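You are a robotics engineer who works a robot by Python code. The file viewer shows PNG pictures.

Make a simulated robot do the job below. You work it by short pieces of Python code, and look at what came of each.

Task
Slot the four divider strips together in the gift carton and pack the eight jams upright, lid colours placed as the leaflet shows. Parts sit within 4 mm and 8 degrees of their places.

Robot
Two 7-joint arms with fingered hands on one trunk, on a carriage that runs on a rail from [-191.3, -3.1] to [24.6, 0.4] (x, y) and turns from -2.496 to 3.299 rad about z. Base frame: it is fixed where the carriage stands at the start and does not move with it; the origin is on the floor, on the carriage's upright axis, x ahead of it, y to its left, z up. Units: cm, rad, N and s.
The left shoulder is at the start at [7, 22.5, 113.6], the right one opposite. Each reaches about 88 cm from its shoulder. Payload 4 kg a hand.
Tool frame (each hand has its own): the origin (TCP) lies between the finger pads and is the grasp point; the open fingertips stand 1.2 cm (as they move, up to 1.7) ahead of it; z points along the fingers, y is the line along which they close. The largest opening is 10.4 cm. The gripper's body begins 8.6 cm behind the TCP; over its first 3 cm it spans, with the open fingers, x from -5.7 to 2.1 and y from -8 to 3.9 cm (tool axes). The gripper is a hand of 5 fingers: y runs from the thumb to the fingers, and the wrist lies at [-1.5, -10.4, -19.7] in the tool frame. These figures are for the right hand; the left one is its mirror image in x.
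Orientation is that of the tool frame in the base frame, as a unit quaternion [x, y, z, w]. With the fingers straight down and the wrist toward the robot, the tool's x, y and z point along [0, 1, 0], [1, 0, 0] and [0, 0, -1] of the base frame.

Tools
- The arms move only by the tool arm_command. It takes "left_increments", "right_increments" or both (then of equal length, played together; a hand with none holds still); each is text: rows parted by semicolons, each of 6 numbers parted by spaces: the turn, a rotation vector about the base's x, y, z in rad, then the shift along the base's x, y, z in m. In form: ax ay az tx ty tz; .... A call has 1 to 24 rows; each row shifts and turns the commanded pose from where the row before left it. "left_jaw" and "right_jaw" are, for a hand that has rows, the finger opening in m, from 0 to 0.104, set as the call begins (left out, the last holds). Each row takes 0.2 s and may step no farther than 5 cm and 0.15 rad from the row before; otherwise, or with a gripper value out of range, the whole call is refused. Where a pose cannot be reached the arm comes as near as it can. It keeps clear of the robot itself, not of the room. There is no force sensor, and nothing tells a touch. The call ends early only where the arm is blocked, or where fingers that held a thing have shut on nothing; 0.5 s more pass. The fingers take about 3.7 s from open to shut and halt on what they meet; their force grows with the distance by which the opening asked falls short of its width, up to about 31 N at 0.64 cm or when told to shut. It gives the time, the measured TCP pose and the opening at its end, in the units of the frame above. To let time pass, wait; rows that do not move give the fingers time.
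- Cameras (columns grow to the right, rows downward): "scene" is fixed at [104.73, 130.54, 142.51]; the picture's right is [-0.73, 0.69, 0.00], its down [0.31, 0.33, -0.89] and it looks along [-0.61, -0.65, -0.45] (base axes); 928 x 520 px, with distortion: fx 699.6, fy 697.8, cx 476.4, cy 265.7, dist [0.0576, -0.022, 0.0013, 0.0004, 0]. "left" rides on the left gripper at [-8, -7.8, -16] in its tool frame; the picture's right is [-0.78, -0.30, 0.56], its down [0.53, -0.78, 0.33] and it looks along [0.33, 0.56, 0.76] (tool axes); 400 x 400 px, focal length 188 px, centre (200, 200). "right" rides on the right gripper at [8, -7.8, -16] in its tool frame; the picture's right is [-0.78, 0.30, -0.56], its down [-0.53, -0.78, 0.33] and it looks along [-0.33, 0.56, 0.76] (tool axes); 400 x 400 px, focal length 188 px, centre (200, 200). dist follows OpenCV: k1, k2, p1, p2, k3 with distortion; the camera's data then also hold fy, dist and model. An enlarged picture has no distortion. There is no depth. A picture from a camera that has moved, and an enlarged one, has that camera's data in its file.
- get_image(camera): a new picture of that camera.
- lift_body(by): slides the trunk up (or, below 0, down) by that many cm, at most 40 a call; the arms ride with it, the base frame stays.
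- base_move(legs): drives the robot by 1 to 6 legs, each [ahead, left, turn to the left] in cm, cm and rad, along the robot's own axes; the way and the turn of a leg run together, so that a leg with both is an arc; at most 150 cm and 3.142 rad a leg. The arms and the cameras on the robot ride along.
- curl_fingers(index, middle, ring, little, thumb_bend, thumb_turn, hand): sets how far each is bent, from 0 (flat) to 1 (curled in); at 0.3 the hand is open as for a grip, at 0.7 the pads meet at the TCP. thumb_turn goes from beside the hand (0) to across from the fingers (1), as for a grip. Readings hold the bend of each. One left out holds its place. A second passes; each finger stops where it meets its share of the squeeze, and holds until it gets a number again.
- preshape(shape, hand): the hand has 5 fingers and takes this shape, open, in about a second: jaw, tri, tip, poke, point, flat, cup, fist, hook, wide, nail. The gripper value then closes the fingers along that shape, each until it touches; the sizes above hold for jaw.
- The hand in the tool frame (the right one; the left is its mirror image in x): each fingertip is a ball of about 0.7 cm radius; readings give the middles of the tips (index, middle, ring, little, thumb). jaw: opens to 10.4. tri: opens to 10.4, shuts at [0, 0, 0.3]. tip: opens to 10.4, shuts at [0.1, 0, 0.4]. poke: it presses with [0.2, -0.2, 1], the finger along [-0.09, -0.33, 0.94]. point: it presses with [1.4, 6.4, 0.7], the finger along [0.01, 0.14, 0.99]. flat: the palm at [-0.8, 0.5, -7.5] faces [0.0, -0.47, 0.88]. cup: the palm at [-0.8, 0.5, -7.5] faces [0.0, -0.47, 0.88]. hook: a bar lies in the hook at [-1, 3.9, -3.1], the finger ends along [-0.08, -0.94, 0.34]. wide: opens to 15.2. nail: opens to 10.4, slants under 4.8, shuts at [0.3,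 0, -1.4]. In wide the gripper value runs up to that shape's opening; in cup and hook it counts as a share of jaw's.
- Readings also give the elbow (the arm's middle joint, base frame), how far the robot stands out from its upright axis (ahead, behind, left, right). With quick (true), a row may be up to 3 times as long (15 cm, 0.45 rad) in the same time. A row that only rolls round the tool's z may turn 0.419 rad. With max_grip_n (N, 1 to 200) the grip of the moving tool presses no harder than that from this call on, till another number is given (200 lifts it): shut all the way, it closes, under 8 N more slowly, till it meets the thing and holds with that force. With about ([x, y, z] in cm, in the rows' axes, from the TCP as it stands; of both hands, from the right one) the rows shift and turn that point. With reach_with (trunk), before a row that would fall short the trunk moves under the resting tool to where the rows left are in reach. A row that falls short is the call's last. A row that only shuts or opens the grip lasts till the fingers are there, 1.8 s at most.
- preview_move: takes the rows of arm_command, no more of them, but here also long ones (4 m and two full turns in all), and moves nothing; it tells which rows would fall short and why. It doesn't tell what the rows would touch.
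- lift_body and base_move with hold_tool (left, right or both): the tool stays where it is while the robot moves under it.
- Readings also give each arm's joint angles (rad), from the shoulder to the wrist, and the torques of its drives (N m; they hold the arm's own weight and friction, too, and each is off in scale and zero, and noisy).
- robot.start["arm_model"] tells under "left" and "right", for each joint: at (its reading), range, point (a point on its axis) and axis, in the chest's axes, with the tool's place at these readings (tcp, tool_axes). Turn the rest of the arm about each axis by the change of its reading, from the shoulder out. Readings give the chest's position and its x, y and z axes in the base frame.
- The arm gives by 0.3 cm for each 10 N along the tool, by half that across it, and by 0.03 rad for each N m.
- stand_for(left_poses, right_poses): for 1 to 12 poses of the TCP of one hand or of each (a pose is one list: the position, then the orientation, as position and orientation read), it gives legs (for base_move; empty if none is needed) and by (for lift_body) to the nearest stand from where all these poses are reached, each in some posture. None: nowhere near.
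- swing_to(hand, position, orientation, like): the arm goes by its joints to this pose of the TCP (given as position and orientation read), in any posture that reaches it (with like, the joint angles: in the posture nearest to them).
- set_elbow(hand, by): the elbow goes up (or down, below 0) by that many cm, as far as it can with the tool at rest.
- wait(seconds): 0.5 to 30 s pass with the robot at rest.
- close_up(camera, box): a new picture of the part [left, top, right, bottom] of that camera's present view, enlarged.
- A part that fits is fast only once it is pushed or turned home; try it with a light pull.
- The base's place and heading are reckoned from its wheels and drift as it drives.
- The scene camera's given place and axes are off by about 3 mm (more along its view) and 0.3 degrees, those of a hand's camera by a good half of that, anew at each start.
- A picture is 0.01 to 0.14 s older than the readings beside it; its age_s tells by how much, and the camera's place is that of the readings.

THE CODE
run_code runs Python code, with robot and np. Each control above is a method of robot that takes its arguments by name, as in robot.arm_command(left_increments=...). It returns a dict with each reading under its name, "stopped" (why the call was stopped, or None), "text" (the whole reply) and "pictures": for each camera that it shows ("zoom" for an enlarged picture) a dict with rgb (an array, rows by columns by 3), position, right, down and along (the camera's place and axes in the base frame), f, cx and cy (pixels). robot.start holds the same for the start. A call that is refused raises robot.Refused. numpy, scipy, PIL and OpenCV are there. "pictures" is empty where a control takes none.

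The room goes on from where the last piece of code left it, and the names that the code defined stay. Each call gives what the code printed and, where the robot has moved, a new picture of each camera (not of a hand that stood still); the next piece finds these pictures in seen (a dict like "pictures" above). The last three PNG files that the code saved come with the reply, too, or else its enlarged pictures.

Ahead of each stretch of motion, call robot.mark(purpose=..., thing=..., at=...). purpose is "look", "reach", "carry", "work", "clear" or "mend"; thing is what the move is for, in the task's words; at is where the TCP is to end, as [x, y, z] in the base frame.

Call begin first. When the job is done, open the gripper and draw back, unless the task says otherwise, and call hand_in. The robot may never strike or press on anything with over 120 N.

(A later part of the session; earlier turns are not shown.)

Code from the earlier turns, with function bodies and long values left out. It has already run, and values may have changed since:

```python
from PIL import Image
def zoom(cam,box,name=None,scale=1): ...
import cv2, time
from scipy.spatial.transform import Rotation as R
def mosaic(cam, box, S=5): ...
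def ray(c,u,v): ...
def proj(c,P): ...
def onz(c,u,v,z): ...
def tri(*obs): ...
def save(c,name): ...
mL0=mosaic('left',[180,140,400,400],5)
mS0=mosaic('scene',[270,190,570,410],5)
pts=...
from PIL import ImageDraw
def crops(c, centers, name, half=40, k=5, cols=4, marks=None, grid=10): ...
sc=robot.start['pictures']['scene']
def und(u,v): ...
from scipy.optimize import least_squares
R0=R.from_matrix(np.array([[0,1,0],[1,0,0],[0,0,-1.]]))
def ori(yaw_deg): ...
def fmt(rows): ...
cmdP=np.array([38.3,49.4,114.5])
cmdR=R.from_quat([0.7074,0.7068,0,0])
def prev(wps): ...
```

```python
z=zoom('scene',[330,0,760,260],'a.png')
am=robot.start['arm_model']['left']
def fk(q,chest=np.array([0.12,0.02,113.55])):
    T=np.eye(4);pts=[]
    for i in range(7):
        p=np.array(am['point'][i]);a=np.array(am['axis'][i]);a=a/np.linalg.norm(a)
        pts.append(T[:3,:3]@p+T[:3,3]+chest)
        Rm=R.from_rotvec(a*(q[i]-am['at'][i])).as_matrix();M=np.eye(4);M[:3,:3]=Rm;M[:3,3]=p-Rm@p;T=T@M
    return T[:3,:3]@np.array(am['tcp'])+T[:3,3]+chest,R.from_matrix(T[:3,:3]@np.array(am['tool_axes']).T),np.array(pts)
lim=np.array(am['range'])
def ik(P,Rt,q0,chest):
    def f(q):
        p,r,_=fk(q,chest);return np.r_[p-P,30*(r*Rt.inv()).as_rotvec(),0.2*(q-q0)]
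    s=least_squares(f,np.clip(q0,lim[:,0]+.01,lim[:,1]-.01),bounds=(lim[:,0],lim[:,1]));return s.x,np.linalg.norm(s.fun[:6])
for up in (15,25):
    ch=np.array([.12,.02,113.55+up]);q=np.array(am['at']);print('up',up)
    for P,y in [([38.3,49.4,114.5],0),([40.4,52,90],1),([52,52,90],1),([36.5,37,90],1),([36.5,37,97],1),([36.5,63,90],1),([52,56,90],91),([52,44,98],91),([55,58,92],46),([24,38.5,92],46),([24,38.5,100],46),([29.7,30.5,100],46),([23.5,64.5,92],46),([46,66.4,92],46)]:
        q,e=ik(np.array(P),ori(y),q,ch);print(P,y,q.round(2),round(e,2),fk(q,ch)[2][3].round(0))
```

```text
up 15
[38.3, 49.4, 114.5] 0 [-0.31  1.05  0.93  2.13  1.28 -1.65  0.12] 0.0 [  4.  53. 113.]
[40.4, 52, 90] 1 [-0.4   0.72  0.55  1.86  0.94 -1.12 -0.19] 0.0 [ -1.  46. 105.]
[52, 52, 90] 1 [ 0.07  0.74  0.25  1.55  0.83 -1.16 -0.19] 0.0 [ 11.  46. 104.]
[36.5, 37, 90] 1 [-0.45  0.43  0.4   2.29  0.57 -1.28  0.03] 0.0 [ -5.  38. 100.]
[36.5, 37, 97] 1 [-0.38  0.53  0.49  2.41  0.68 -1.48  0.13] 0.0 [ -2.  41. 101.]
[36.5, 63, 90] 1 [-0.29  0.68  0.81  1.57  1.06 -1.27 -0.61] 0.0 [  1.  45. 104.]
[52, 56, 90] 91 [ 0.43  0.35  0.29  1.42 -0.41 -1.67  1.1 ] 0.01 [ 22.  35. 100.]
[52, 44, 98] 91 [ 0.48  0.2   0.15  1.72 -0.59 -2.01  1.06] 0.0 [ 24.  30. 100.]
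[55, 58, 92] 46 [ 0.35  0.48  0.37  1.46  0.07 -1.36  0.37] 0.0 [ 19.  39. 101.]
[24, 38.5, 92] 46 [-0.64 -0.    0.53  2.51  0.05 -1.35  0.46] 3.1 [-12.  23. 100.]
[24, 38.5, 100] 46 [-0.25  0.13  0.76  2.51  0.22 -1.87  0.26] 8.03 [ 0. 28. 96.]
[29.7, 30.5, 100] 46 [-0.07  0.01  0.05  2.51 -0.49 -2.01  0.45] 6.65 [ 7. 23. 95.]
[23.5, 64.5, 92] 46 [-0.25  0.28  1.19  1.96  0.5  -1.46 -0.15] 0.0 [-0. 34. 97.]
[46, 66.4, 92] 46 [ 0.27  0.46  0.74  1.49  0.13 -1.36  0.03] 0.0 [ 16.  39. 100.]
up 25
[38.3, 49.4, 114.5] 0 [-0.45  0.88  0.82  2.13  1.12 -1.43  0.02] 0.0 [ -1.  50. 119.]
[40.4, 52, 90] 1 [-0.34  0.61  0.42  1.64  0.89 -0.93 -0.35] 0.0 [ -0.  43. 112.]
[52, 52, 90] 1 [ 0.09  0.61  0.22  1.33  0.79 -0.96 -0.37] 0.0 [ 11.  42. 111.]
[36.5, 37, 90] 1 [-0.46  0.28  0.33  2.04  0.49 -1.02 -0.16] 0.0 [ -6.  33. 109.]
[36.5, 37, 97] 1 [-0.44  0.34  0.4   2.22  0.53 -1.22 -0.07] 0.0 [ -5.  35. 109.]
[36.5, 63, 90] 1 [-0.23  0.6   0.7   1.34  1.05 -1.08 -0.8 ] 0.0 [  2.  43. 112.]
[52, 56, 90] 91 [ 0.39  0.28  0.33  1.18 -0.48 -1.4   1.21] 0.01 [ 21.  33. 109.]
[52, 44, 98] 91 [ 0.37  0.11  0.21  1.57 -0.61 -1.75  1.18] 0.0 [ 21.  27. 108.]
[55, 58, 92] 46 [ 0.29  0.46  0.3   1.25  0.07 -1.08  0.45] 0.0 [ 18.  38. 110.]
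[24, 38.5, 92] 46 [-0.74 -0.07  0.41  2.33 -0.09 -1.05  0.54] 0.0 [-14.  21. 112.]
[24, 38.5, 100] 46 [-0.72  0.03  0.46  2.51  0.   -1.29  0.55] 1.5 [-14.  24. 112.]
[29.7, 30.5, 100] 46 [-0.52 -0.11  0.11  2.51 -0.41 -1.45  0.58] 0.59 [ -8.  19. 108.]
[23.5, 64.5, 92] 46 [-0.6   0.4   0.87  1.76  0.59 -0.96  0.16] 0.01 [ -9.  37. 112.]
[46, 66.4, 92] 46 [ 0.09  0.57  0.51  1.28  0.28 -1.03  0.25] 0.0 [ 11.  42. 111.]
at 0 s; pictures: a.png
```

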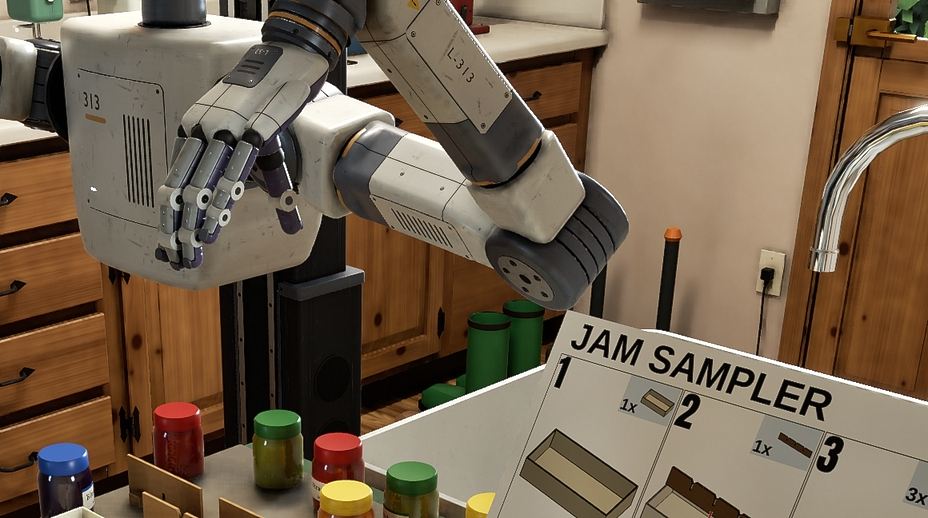

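```python
last=dict(robot.start)
def show(r):
    global last
    last=r
    print({k:r.get(k) for k in ('t','stopped','left_position','left_orientation','left_gripper_width','left_bend','left_fingertips','left_joint angles','left_joint torques','left_elbow','chest position')})
mL0['pose']=(np.array(robot.start['left_position']),R.from_quat(robot.start['left_orientation']))
robot.mark(purpose='reach',thing='long divider strip',at=[40.4,52.4,90])
r=robot.lift_body(by=28,hold_tool='left');show(r)
r=robot.preshape(shape='tri',hand='left');show(r);print(r['text'])
```

```text
{'t': 4.7, 'stopped': None, 'left_position': [38.33, 49.34, 114.4], 'left_orientation': [0.707, 0.707, 0.0, 0.0], 'left_gripper_width': 10.34, 'left_bend': [0.3, 0.3, 0.3, 0.3, 0.3, 0.97], 'left_fingertips': [[-0.59, 5.77, 0.27], [1.12, 5.92, 0.41], [2.84, 5.98, 0.02], [4.25, 5.69, -1.92], [0.01, -5.9, 0.23]], 'left_joint angles': [-0.408, 0.796, 0.757, 2.112, 1.044, -1.415, -0.045], 'left_joint torques': [3.26, 11.49, 5.44, 3.24, 0.05, 0.81, 0.09], 'left_elbow': [-0.85, 47.62, 119.86], 'chest position': [-0.04, -0.05, 141.59]}
{'t': 5.6, 'stopped': None, 'left_position': [38.28, 49.38, 114.46], 'left_orientation': [0.707, 0.707, 0.0, 0.0], 'left_gripper_width': 10.2, 'left_bend': [0.31, 0.3, 0.92, 0.92, 0.3, 0.97], 'left_fingertips': [[-0.81, 5.83, 0.3], [0.93, 5.9, 0.42], [2.51, -0.68, -5.11], [3.73, -0.96, -5.65], [0.01, -5.9, 0.23]], 'left_joint angles': [-0.407, 0.796, 0.759, 2.114, 1.044, -1.417, -0.044], 'left_joint torques': [3.52, 11.61, 5.09, 3.06, -0.03, 0.88, 0.05], 'left_elbow': [-0.74, 47.65, 119.91], 'chest position': [-0.04, -0.05, 141.59]}
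t: 5.6
left_position: [38.28, 49.38, 114.46]
left_orientation: [0.707, 0.707, 0.0, 0.0]
left_gripper_width: 10.2
left_shape: tri
left_bend: [0.31, 0.3, 0.92, 0.92, 0.3, 0.97]
left_fingertips: [[-0.81, 5.83, 0.3], [0.93, 5.9, 0.42], [2.51, -0.68, -5.11], [3.73, -0.96, -5.65], [0.01, -5.9, 0.23]]
left_joint angles: [-0.407, 0.796, 0.759, 2.114, 1.044, -1.417, -0.044]
left_joint torques: [3.52, 11.61, 5.09, 3.06, -0.03, 0.88, 0.05]
left_elbow: [-0.74, 47.65, 119.91]
right_position: [62.09, 7.72, 138.64]
right_orientation: [0.707, 0.707, 0.0, 0.0]
right_gripper_width: 10.36
right_shape: jaw
right_bend: [0.3, 0.3, 0.3, 0.3, 0.3, 0.97]
right_fingertips: [[0.53, 5.7, 0.28], [-1.13, 5.92, 0.43], [-2.78, 5.95, 0.0], [-4.28, 5.7, -1.86], [0.05, -5.98, 0.23]]
right_joint angles: [1.817, 0.059, -1.398, 1.265, -1.995, 1.583, -1.974]
right_joint torques: [18.24, 2.59, 8.61, -2.18, -0.67, -0.46, -0.19]
right_elbow: [39.76, -22.58, 150.29]
trunk travel left (down, up): [-91.1, 2.9]
robot x, y, heading: [0.03, -0.21, 0.0]
stands out: [69.6, 213.6, 56.1, 29.4]
chest position: [-0.04, -0.05, 141.59]
chest axes: [[1.0, 0.0, 0.0], [0.0, 1.0, 0.0], [0.0, 0.0, 1.0]]
at 6 s; pictures: scene, right
```

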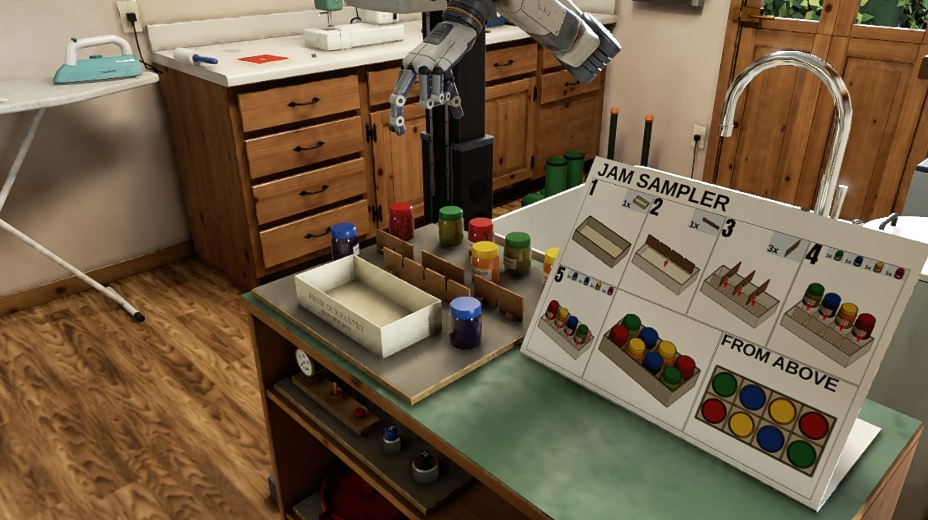

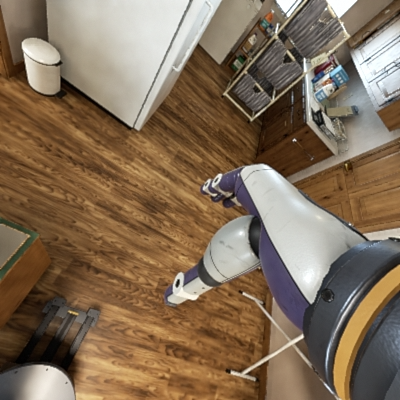

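```python
from scipy.spatial.transform import Slerp
cmdP=np.array([38.3,49.38,114.46]);cmdR=R0
def plan(wps,v=4.0,w=0.13,acc=1.6,vend=None,blend=0.0):
    # dense path through waypoints, corners rounded by blend (cm), eased speed; returns list of (P,R)
    Ps=[cmdP]+[np.array(p,float) for p,_ in wps];Rs=[cmdR]+[o for _,o in wps]
    s=[0]
    for i in range(1,len(Ps)):
        s.append(s[-1]+max(np.linalg.norm(Ps[i]-Ps[i-1]),(Rs[i]*Rs[i-1].inv()).magnitude()*v/w,1e-4))
    s=np.array(s);L=s[-1]
    rv=np.array([(o*cmdR.inv()).as_rotvec() for o in Rs]);X=np.c_[np.array(Ps),rv]
    def lin(t): return np.array([np.interp(t,s,X[:,k]) for k in range(6)])
    def at(t):
        for i in range(1,len(s)-1):
            b=min(blend,(s[i]-s[i-1])/2,(s[i+1]-s[i])/2)
            if b>0 and abs(t-s[i])<b:
                u=(t-s[i]+b)/(2*b);return (1-u)**2*lin(s[i]-b)+2*u*(1-u)*X[i]+u*u*lin(s[i]+b)
        return lin(t)
    n=1
    while True:
        k=np.arange(n);st=np.minimum(np.minimum((k+.6)*acc,(n-k-.4)*(vend or acc)),v)
        if st.sum()>=L:break
        n+=1
    ts=np.cumsum(st)*L/st.sum()
    return [(x[:3],R.from_rotvec(x[3:])*cmdR) for x in map(at,ts)]
def run(path,jaw=None,grip=None,hold=0,quiet=False):
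    global cmdP,cmdR,last
    rows=[];p,o=cmdP,cmdR
    for q,r_ in path:
        rows.append(list((r_*o.inv()).as_rotvec())+list((q-p)/100));p,o=q,r_
    rows+= [[0]*6]*hold
    assert len(rows)<=24,len(rows)
    kw={}
    if jaw is not None: kw['left_jaw']=jaw/100
    if grip is not None: kw['max_grip_n']=grip
    r=robot.arm_command(left_increments=fmt(rows),**kw)
    cmdP,cmdR=p,o;last=r
    e=(R.from_quat(r['left_orientation'])*cmdR.inv()).as_rotvec()
    print('rows',len(rows),'t',r['t'],'stopped',r['stopped'],'cmd',cmdP.round(2),'pos',r['left_position'],'rot err deg',np.degrees(e).round(2),'w',r['left_gripper_width'])
    if not quiet: print('  tips',[r['left_fingertips'][i] for i in (0,1,4)],'tq',r['left_joint torques'],'elbow',r['left_elbow'],'chest',r['chest position'][2])
    return r
def go(wps,jaw=None,grip=None,hold=0,quiet=False,**k): return run(plan(wps,**k),jaw,grip,hold,quiet)
r=go([([40.42,52.5,94],ori(1))],jaw=2.6,v=2.6,acc=0.8,hold=2)
print(r['text'])
mL1=mosaic('left',[100,80,400,380],5);save(mL1,'a.png')
mS1=mosaic('scene',[350,150,540,350],5);save(mS1,'b.png')
```

```text
rows 14 t 8.5 stopped None cmd [40.42 52.5  94.  ] pos [40.39, 52.51, 93.99] rot err deg [-0.16  0.16 -0.03] w 2.75
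  tips [[-0.9, 2.02, 0.42], [0.86, 1.97, 0.42], [0.01, -2.1, 0.21]] tq [3.47, 10.63, 5.0, 5.0, 0.05, 0.85, 0.09] elbow [0.07, 42.96, 115.34] chest 141.59
t: 8.5
left_position: [40.39, 52.51, 93.99]
left_orientation: [0.701, 0.713, -0.002, 0.0]
left_gripper_width: 2.75
left_shape: tri
left_bend: [0.6, 0.6, 0.95, 0.96, 0.59, 1.0]
left_fingertips: [[-0.9, 2.02, 0.42], [0.86, 1.97, 0.42], [2.45, -0.7, -5.54], [3.59, -0.8, -6.16], [0.01, -2.1, 0.21]]
left_joint angles: [-0.33, 0.621, 0.442, 1.649, 0.902, -0.963, -0.356]
left_joint torques: [3.47, 10.63, 5.0, 5.0, 0.05, 0.85, 0.09]
left_elbow: [0.07, 42.96, 115.34]
right_position: [62.02, 7.67, 138.76]
right_orientation: [0.707, 0.707, 0.0, 0.0]
right_gripper_width: 10.36
right_shape: jaw
right_bend: [0.3, 0.3, 0.3, 0.3, 0.3, 0.97]
right_fingertips: [[0.53, 5.7, 0.28], [-1.13, 5.92, 0.43], [-2.78, 5.95, 0.0], [-4.28, 5.7, -1.86], [0.05, -5.98, 0.23]]
right_joint angles: [1.817, 0.059, -1.398, 1.264, -1.995, 1.583, -1.974]
right_joint torques: [17.82, 2.98, 8.44, -2.27, -0.66, -0.47, -0.16]
right_elbow: [39.76, -22.58, 150.29]
left joints allow a turn about the tool's z of: [2.793, -4.189]
trunk travel left (down, up): [-91.1, 2.9]
robot x, y, heading: [0.03, -0.21, 0.0]
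stands out: [69.6, 213.6, 58.7, 29.4]
chest position: [-0.04, -0.05, 141.59]
chest axes: [[1.0, 0.0, 0.0], [0.0, 1.0, 0.0], [0.0, 0.0, 1.0]]
at 9 s; pictures: scene, left, a.png, b.png
```

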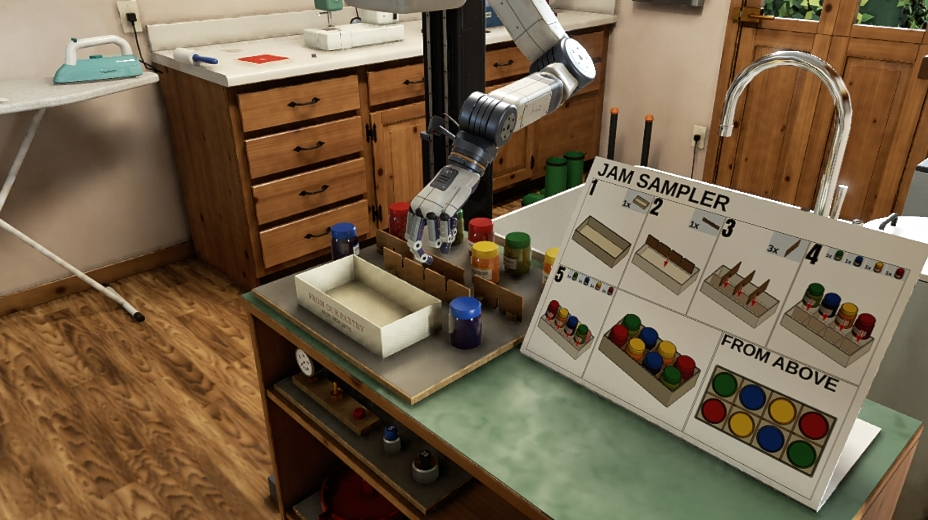

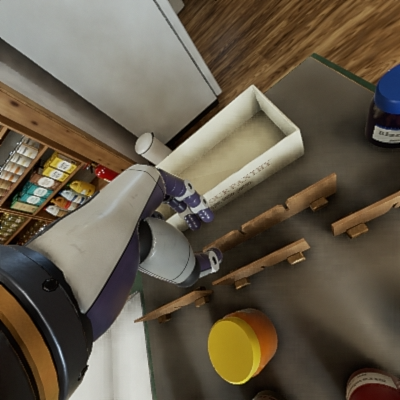

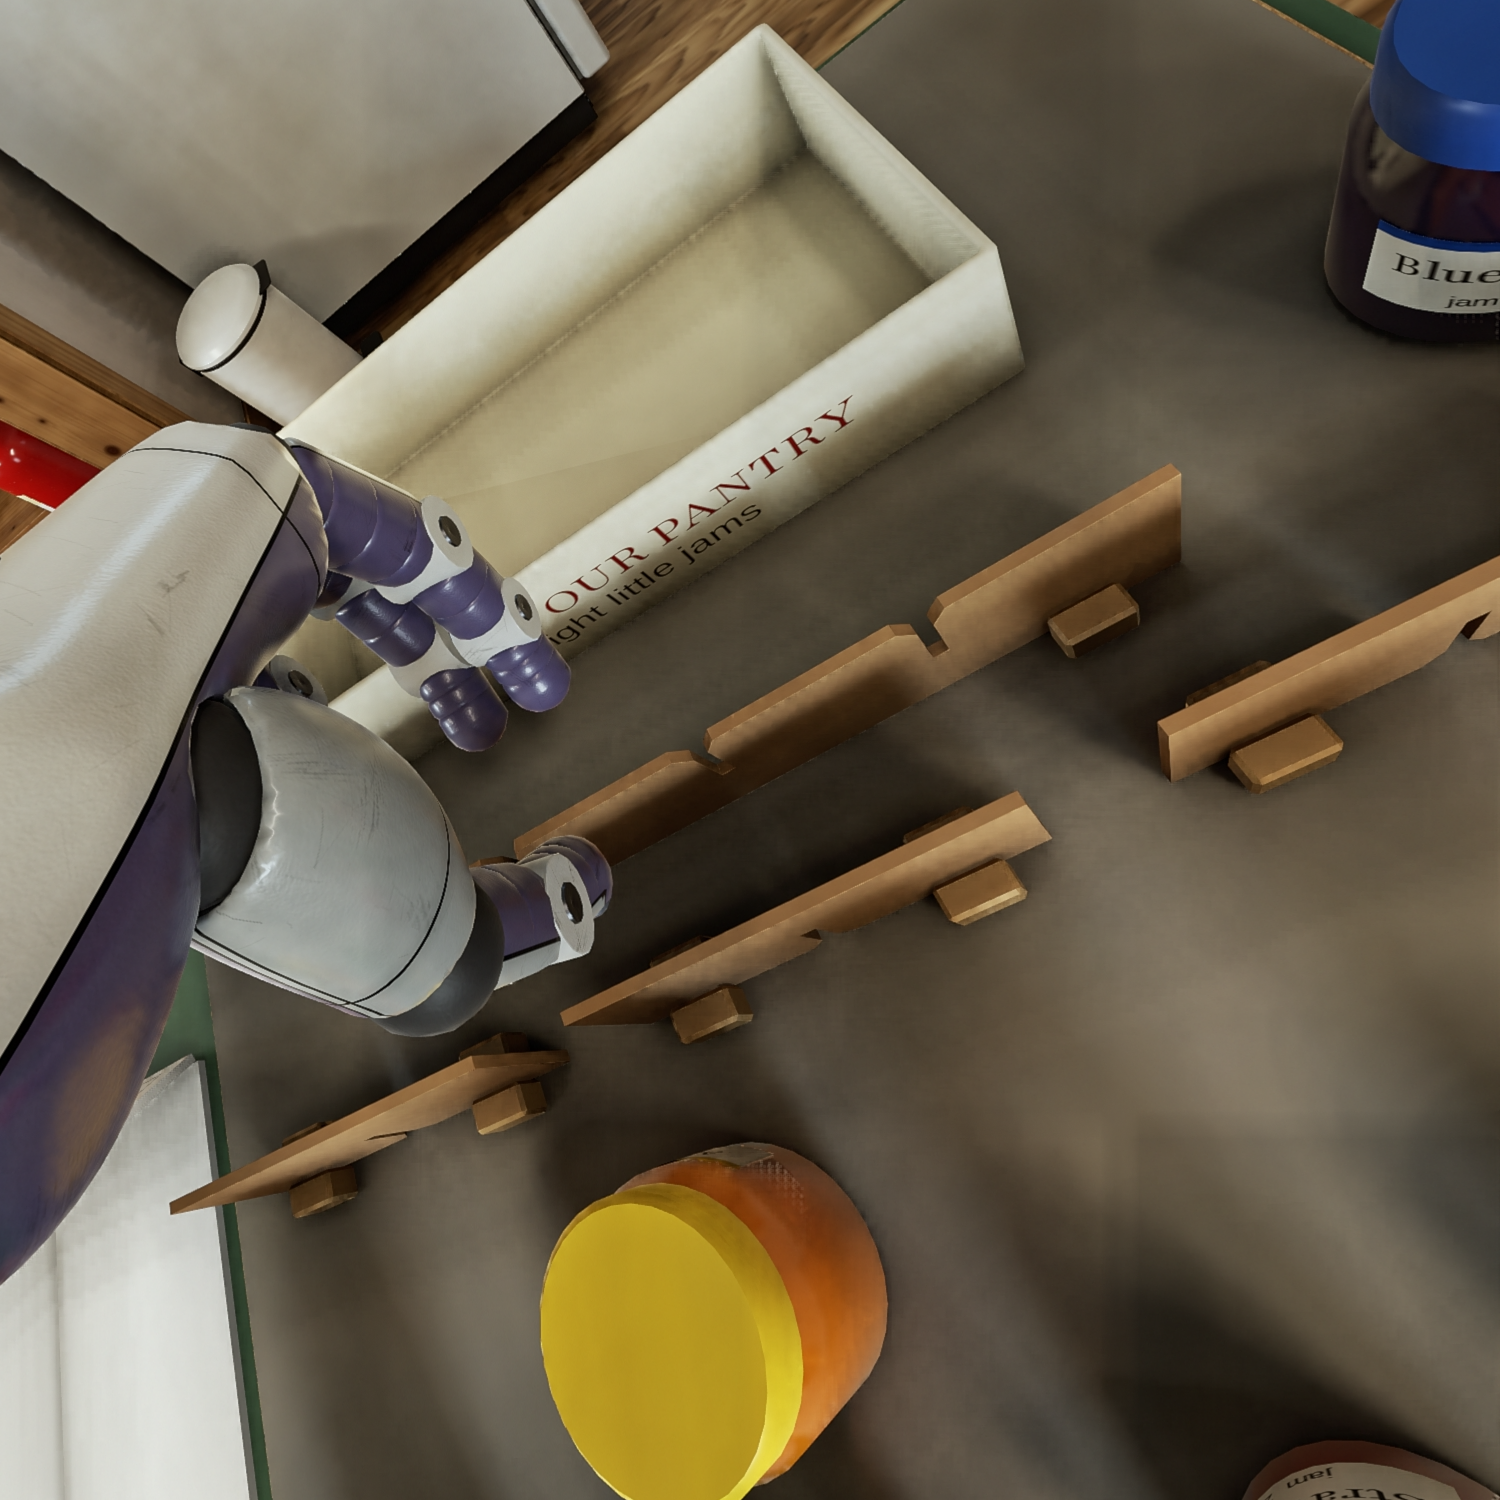

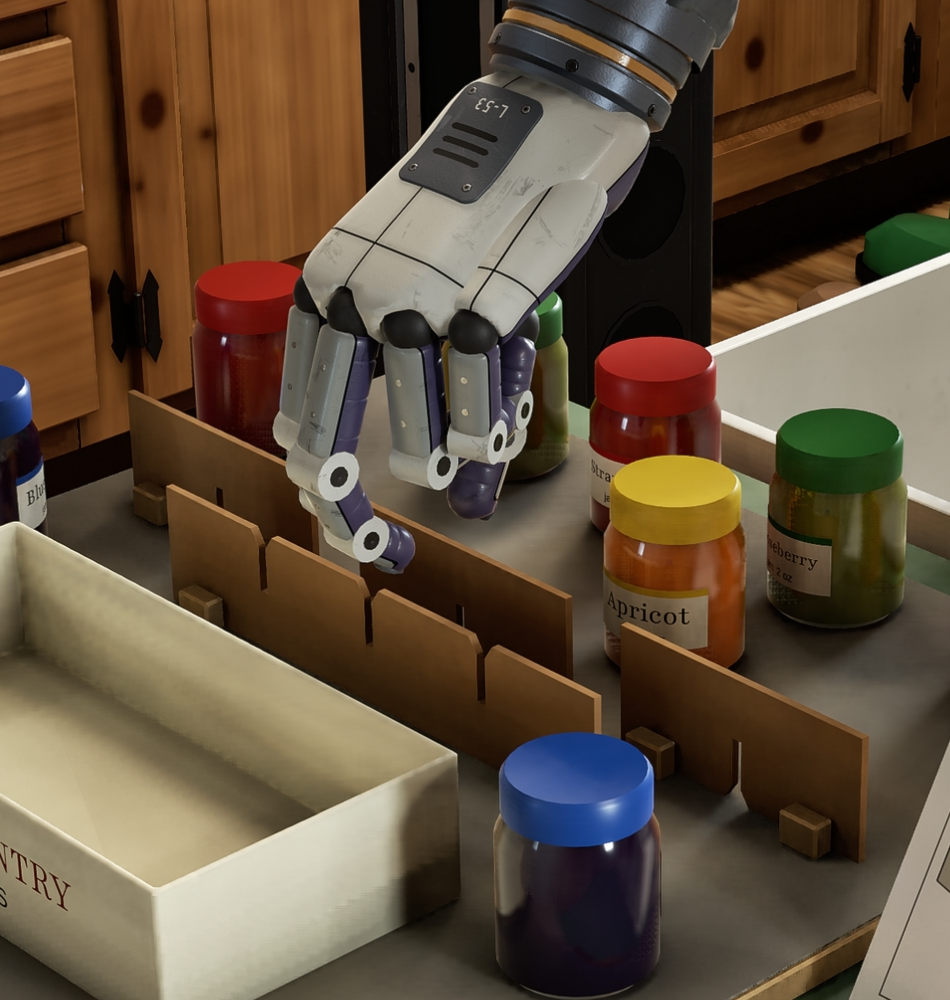

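```python
def tips(r=None):
    r=r or last
    return np.array(r['left_position'])+R.from_quat(r['left_orientation']).apply(np.array(r['left_fingertips']))
def circ(c,P,rad):
    o=c['position'];d=(P-o)/np.linalg.norm(P-o);a=np.cross(d,[0,0,1]);a/=np.linalg.norm(a);b=np.cross(d,a)
    t=np.linspace(0,2*np.pi,40)[:,None];return proj(c,P+rad*(a*np.cos(t)+b*np.sin(t)))
r1=last;T1=tips()
crops(mL1,[(765,25),(992,245),(1020,368),(1175,468),(1181,563),(1163,725),(1168,775),(1020,797),(1050,838),(565,1020),(468,1060),(173,1208),(535,678),(472,718),(580,868),(935,625)],'a.png',marks=[circ(mL1,T1[i],.7) for i in (0,1,4)])
crops(mS1,[(133,392),(570,597),(626,625),(390,548),(473,492),(457,898)],'b.png',marks=[circ(mS1,T1[i],.7) for i in (0,1,4)],cols=3)
crops(mS0,[(714,277),(761,299),(143,565)],'c.png',cols=3)
```

```text
at 9 s; pictures: a.png, b.png, c.png
```

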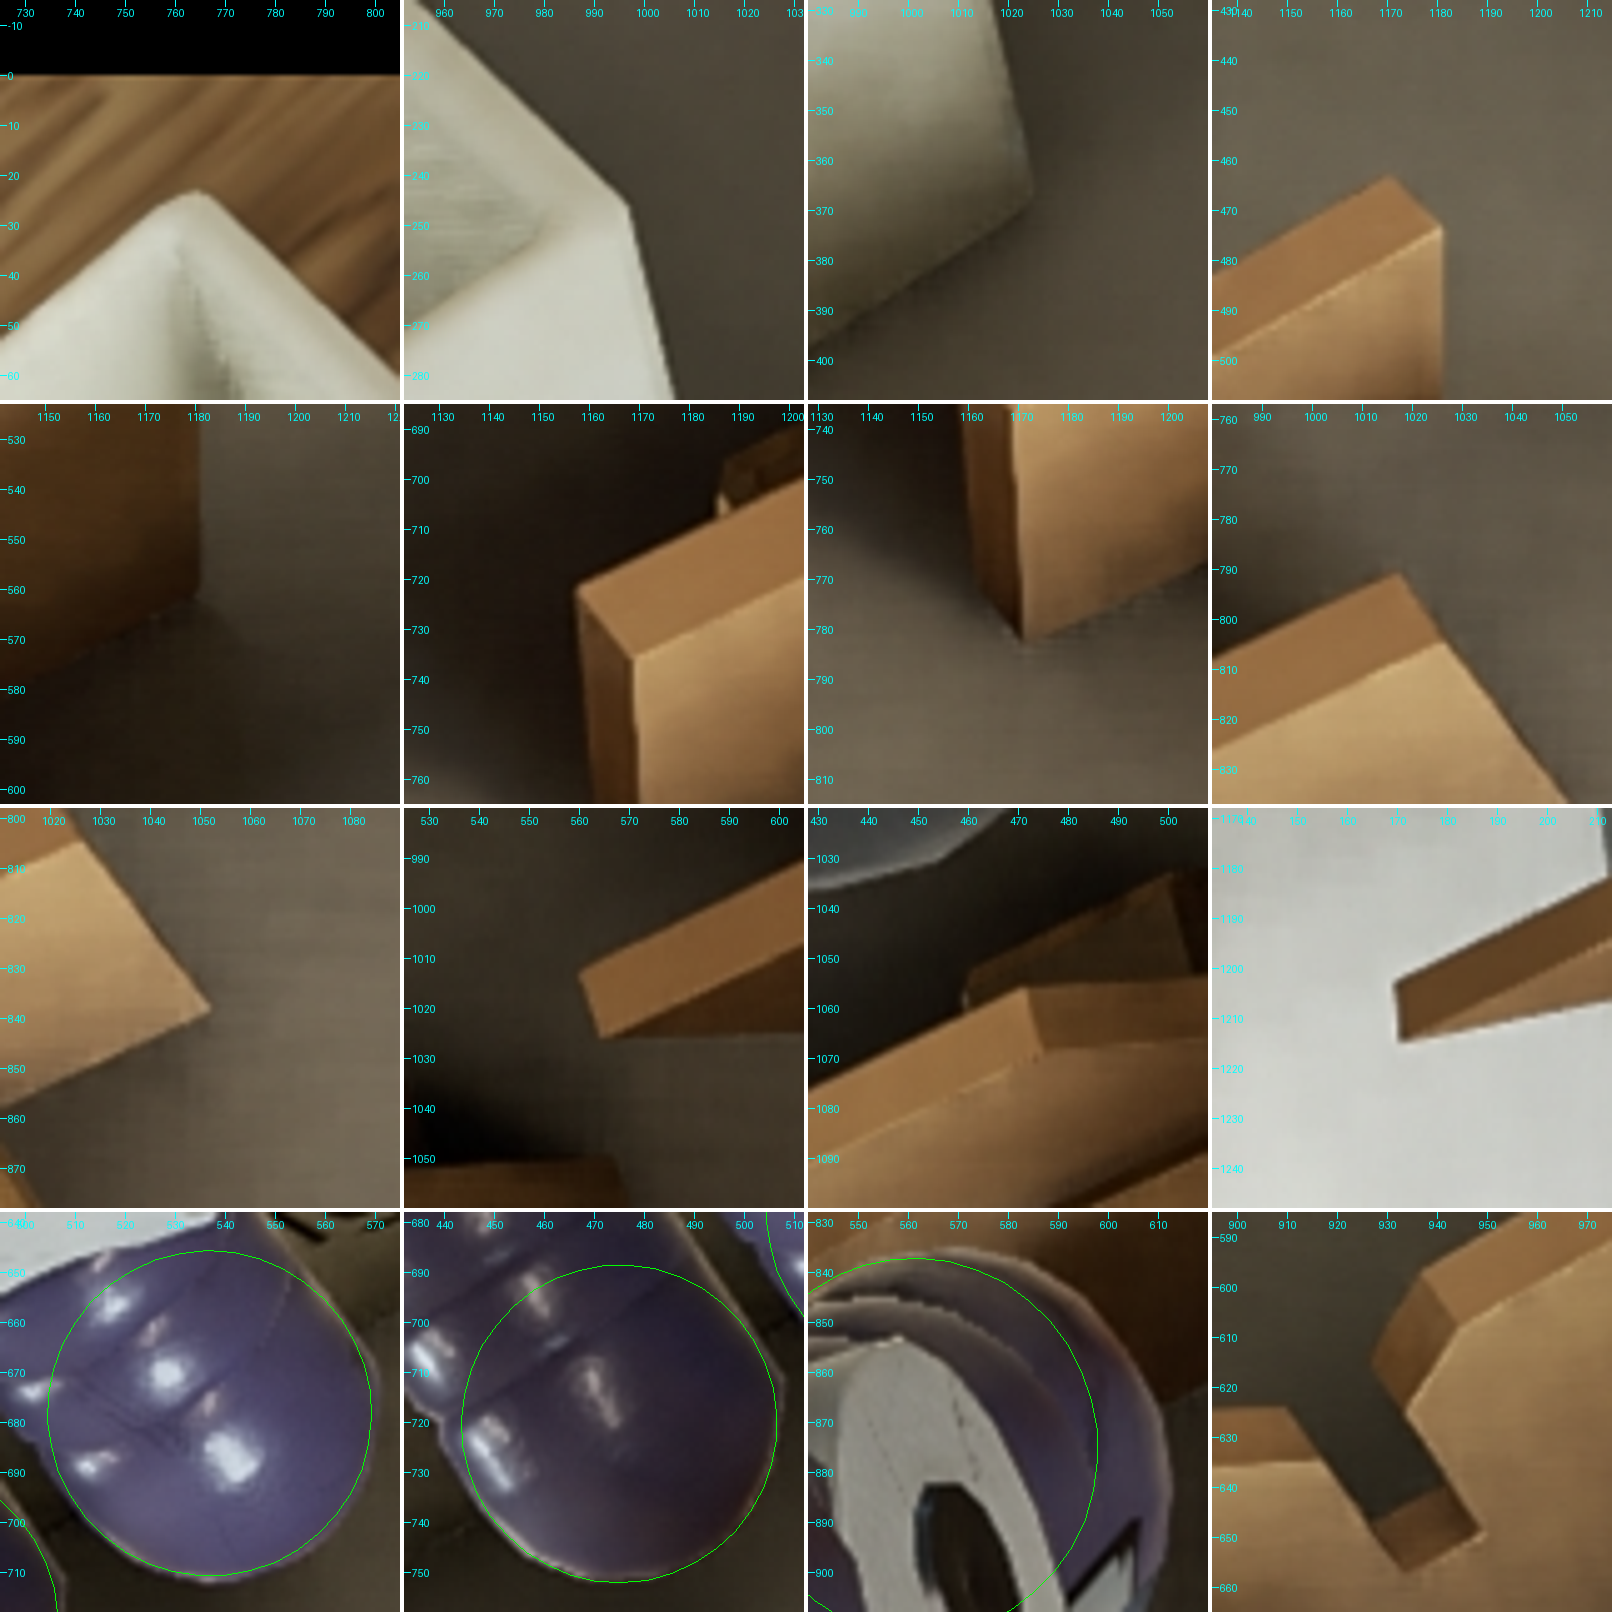

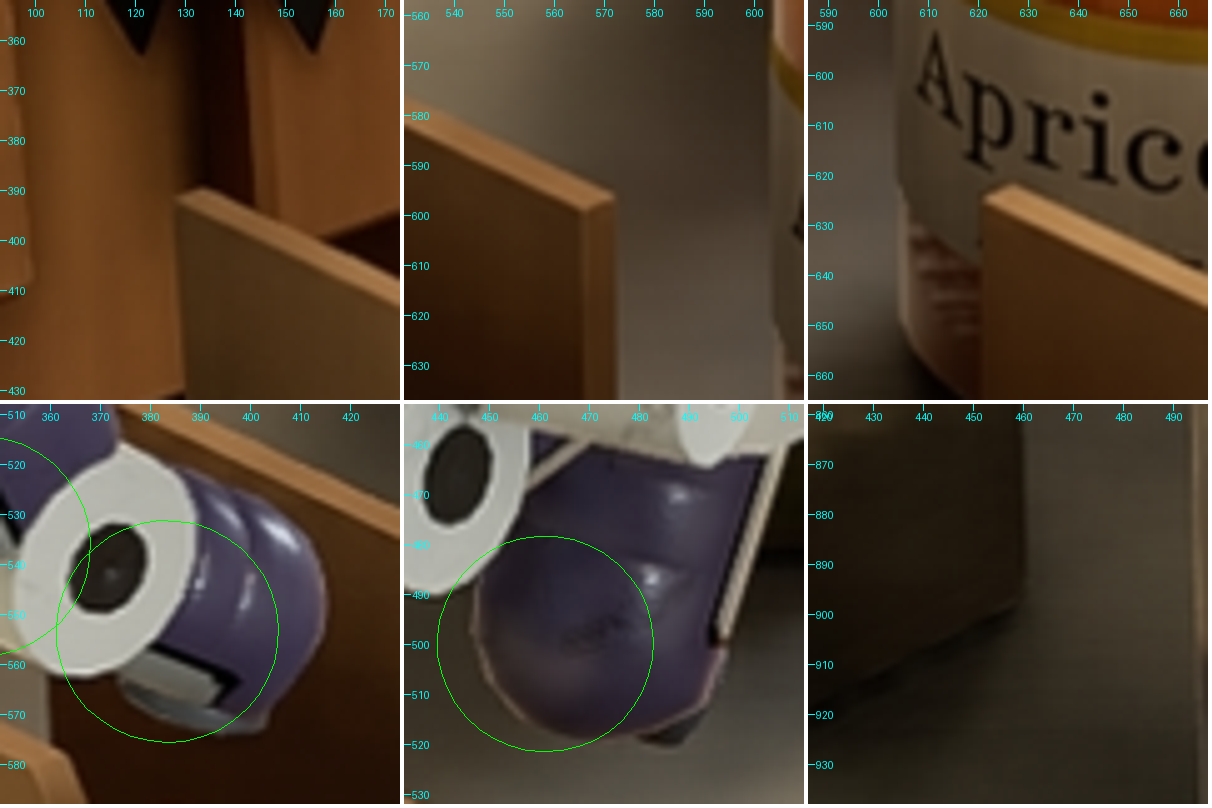

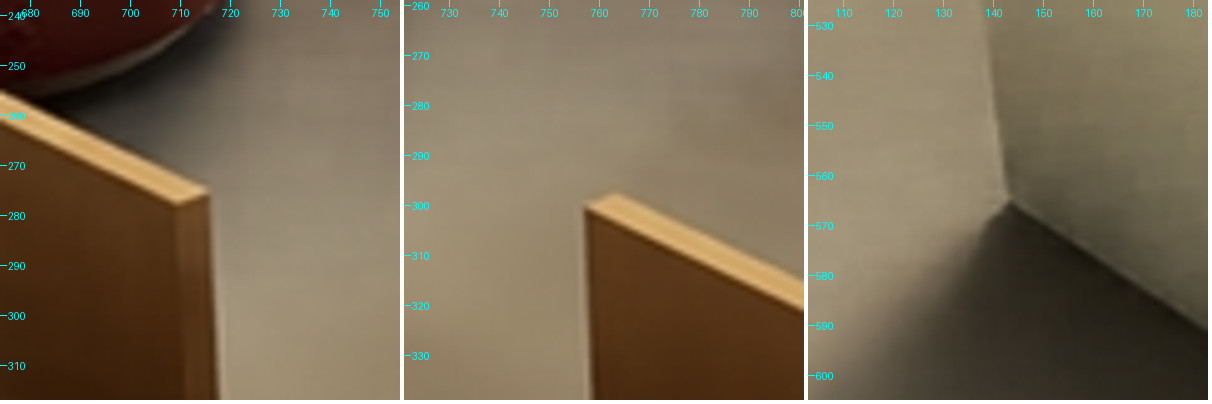

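```python
obs=[] # (cam, obj, su, sn, top, u, v)
def O(c,o,*l):
    for su,sn,tp,u,v in l: obs.append((c,o,su,sn,tp,u,v))
cams={'S0':mS0,'S1':mS1,'L0':mL0,'L1':mL1}
O('S0','L',(-1,1,1,566.2,286.3),(-1,-1,1,572.5,283.8),(1,1,1,994.5,498.7),(1,-1,1,1001,495.5))
O('S0','S3',(1,1,1,1262.5,539),(1,-1,1,1269,536),(1,1,0,1258.5,663.3))
O('S0','S1',(1,1,1,709.5,277.7),(1,-1,1,715.7,275.2));O('S0','S2',(-1,1,1,757,300.3),(-1,-1,1,763.3,297.5))
O('S1','S1',(-1,1,1,128,391.7),(-1,-1,1,133.7,389.3));O('S1','S2',(1,1,1,565.7,599),(1,-1,1,572,596));O('S1','S3',(-1,1,1,621,624.7),(-1,-1,1,627.3,621.7))
O('L0','L',(-1,1,1,651.5,406.7),(-1,-1,1,656.5,413),(-1,-1,0,667.7,438.7),(1,1,1,194.3,649.5),(1,-1,1,196.5,656))
O('L0','S1',(-1,1,1,950.3,391.5),(-1,-1,1,957.3,398.5),(1,1,1,643.5,540),(1,-1,0,662,561.5),(-1,-1,0,940.5,429))
O('L0','S2',(-1,1,1,578,571.5),(-1,-1,0,601,590.5))
O('L1','L',(-1,1,1,1170.7,463),(-1,-1,1,1181,473.3),(-1,-1,0,1181,561))
O('L1','S1',(1,1,1,1157.3,722),(1,-1,1,1169,735.7),(1,-1,0,1171,783))
O('L1','S2',(-1,1,1,1017,790.7),(-1,-1,1,1026.5,804.5),(-1,-1,0,1052.3,838.3),(1,1,1,559.7,1013),(1,-1,1,564,1026))
O('L1','S3',(-1,1,1,471.7,1055.7),(-1,-1,1,475.3,1068.5),(1,1,1,169.3,1203),(1,-1,1,170.3,1215))
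O('S0','C',(-1,1,1,123.8,429.8),(-1,-1,1,416,320.3),(1,-1,1,858.8,554.5),(1,1,0,566,843.5),(-1,1,0,142,564.7))
O('L0','C',(-1,1,1,427.7,97.3),(1,-1,1,136.7,532),(1,1,1,69.3,348))
O('L1','C',(-1,1,1,764.5,20.7),(-1,-1,1,997,245.5),(-1,-1,0,1025.5,368.5))
tipobs=[('L1',T1[0],537.2,678,1.5),('L1',T1[1],474.8,719.3,1.5),('S1',T1[1],393,549,3),('S1',T1[4],471,496,3)]
def corr(c,d):
    # d: shift (cm) and turn (rad) in the camera's own axes
    M=np.c_[c['right'],c['down'],c['along']];M=R.from_matrix(M).as_matrix()
    M2=M@R.from_rotvec(d[3:]).as_matrix();e=dict(c)
    e.update(position=c['position']+M@d[:3],right=M2[:,0],down=M2[:,1],along=M2[:,2]);return e
def unpack(x):
    g={'dS':x[0:6],'dL':x[6:12],'z0':x[12],'Ll':x[13],'Ls':x[14],'H':x[15],'T':x[16],'CL':x[17],'CW':x[18],'CH':x[19]}
    for i,o in enumerate(['L','S1','S2','S3','C']): g[o]=x[20+3*i:23+3*i]
    for i,k in enumerate([k for k in cams if k[0]=='L']): g['n'+k]=x[35+6*i:41+6*i]
    return g
def mp(g,o,su,sn,tp):
    x,y,a=g[o];Ln,Th,H=(g['CL'],g['CW'],g['CH']) if o=='C' else (g['Ll'] if o=='L' else g['Ls'],g['T'],g['H'])
    return np.array([x-np.sin(a)*su*Ln/2+np.cos(a)*sn*Th/2,y+np.cos(a)*su*Ln/2+np.sin(a)*sn*Th/2,g['z0']+tp*H])
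def res(x):
    g=unpack(x);cc={k:corr(c,g['dS'] if k[0]=='S' else g['dL']+g['n'+k]) for k,c in cams.items()};out=[]
    for c,o,su,sn,tp,u,v in obs: out+=list((proj(cc[c],mp(g,o,su,sn,tp))-[u,v])/(1.2 if o=='C' else .6))
    for c,P,u,v,s in tipobs: out+=list((proj(cc[c] if c[0]=='S' else corr(cams[c],g['dL']),P)-[u,v])/s)
    out+=list(g['dS']/[.3,.3,.5,.005,.005,.005])+list(g['dL']/[.15,.15,.25,.003,.003,.003])
    for k in cams:
        if k[0]=='L': out+=list(g['n'+k]/[.04,.04,.04,.001,.001,.001])
    return np.array(out)
x0=np.r_[np.zeros(12),86,21.4,10.45,4.5,.3,22.2,11.2,5,40.4,50,.017,36.7,37,.017,36.5,50,.017,36.3,63,.017,52.1,50.2,.014,np.zeros(12)]
def BA():
    global x0,G
    n=35+6*len([k for k in cams if k[0]=='L']);x0=np.r_[x0,np.zeros(n-len(x0))]
    s=least_squares(res,x0,x_scale='jac');x0=s.x;G=unpack(s.x);sd=unpack(np.sqrt(np.diag(np.linalg.inv(s.jac.T@s.jac))))
    for k in G: print(k,np.round(G[k],3),'+-',np.round(sd[k],3))
    print('rms',np.sqrt((s.fun**2).mean()),'max',np.abs(s.fun).max(),np.argmax(np.abs(s.fun))//2)
np.set_printoptions(suppress=True,linewidth=160)
BA()
```

```text
dS [-0.173  0.055  0.107 -0.001 -0.002 -0.001] +- [0.212 0.129 0.303 0.001 0.002 0.001]
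dL [ 0.007  0.011  0.041 -0.    -0.001 -0.002] +- [0.033 0.039 0.097 0.002 0.001 0.002]
z0 86.075 +- 0.065
Ll 21.49 +- 0.054
Ls 10.471 +- 0.027
H 4.403 +- 0.022
T 0.282 +- 0.005
CL 22.295 +- 0.065
CW 11.209 +- 0.042
CH 4.979 +- 0.028
L [40.634 50.026  0.017] +- [0.049 0.048 0.002]
S1 [36.854 36.928  0.017] +- [0.06  0.064 0.002]
S2 [36.617 49.947  0.018] +- [0.051 0.048 0.002]
S3 [36.371 62.952  0.019] +- [0.056 0.053 0.003]
C [52.38  50.233  0.018] +- [0.057 0.055 0.002]
nL0 [-0.033  0.015  0.002 -0.    -0.001  0.   ] +- [0.035 0.035 0.037 0.001 0.001 0.001]
nL1 [ 0.029 -0.001 -0.002  0.     0.001 -0.   ] +- [0.035 0.032 0.036 0.001 0.001 0.001]
rms 0.4327967553634419 max 1.3374045096484604 47
at 9 s; pictures: none, as the robot has not moved
```

```python
def cL(c): return corr(c,G['dL'])
def cS(c): return corr(c,G['dS'])
print('wall',onz(cL(mL1),997,245.5,91.05),onz(cL(mL1),980,251.5,91.05),onz(cL(mL0),556,276.7,91.05),onz(cS(mS0),846.5,553,91.05),mp(G,'C',1,-1,1))
def ori2(yaw,pitch=0,roll=0): return R.from_euler('z',yaw,degrees=True)*R.from_euler('y',pitch,degrees=True)*R.from_euler('x',roll,degrees=True)*R0
robot.mark(purpose='reach',thing='long divider strip',at=[40.58,52.53,89.7])
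r=go([([40.58,52.53,89.7],ori2(1,-3.5))],v=2,acc=.7)
r=run([],jaw=0,grip=10,hold=1)
m=mosaic('left',[160,160,310,310],5);save(m,'a.png')
```

```text
wall [47.03882697 39.00888439 91.05      ] [47.16219148 39.32160613 91.05      ] [47.1322042  39.22049374 91.05      ] [46.75918648 60.97828785 91.05      ] [46.57480521 61.27692835 91.05395997]
rows 5 t 10.0 stopped None cmd [40.58 52.53 89.7 ] pos [40.68, 52.53, 89.78] rot err deg [ 0.13  0.26 -0.02] w 2.75
  tips [[-0.9, 2.02, 0.42], [0.86, 1.97, 0.42], [0.01, -2.1, 0.21]] tq [3.8, 10.46, 3.98, 4.96, 0.17, 0.92, 0.03] elbow [-0.14, 41.34, 114.23] chest 141.59
rows 1 t 11.7 stopped None cmd [40.58 52.53 89.7 ] pos [40.69, 52.52, 89.83] rot err deg [ 0.13  0.26 -0.02] w 0.0
  tips [[-0.9, 0.5, 0.52], [0.92, 0.5, 0.36], [-0.04, -0.92, 0.28]] tq [2.8, 9.98, 3.65, 4.21, 0.09, 0.52, -0.02] elbow [-0.14, 41.34, 114.23] chest 141.59
at 12 s; pictures: scene, left, a.png
```

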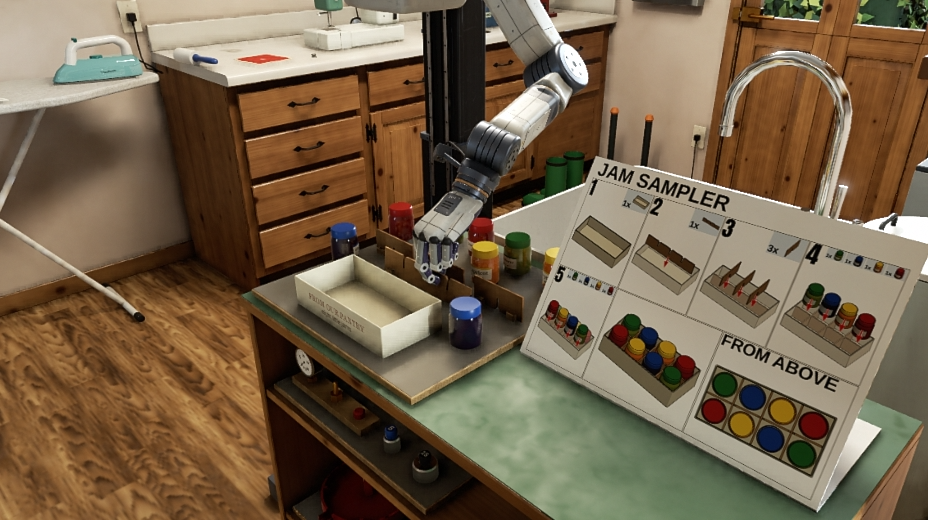

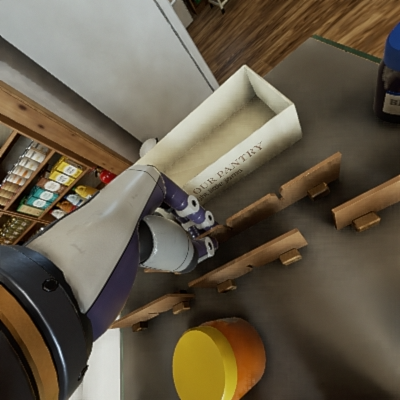

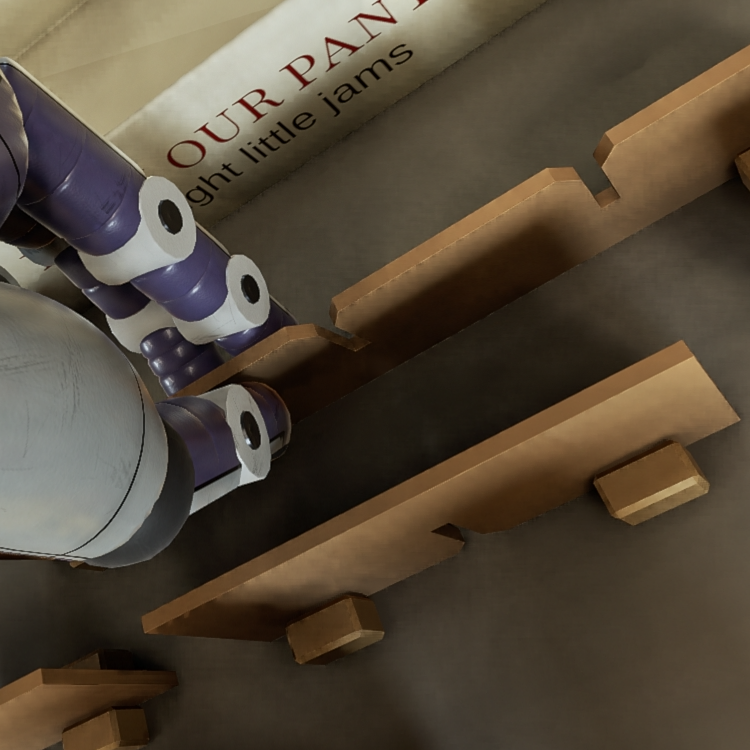

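```python
robot.mark(purpose='carry',thing='long divider strip',at=[52.4,52.73,90.0])
r=go([([40.58,52.53,96.6],ori2(1,-3.5)),([52.4,52.73,96.0],ori2(1,-3.5))],v=2.5,acc=.6,blend=3)
mL2=mosaic('left',[110,100,390,330],5);save(mL2,'a.png')
mS2=mosaic('scene',[285,200,465,370],5);save(mS2,'b.png')
```

```text
rows 12 t 14.6 stopped None cmd [52.4  52.73 96.  ] pos [52.41, 52.77, 96.02] rot err deg [ 0.13  0.26 -0.19] w 0.0
  tips [[-0.82, 0.17, 0.43], [0.89, 0.29, 0.32], [-0.04, -0.73, 0.3]] tq [9.61, 11.7, 3.93, 5.04, 0.25, 0.98, 0.03] elbow [10.35, 43.53, 115.04] chest 141.58
at 15 s; pictures: scene, left, a.png, b.png
```

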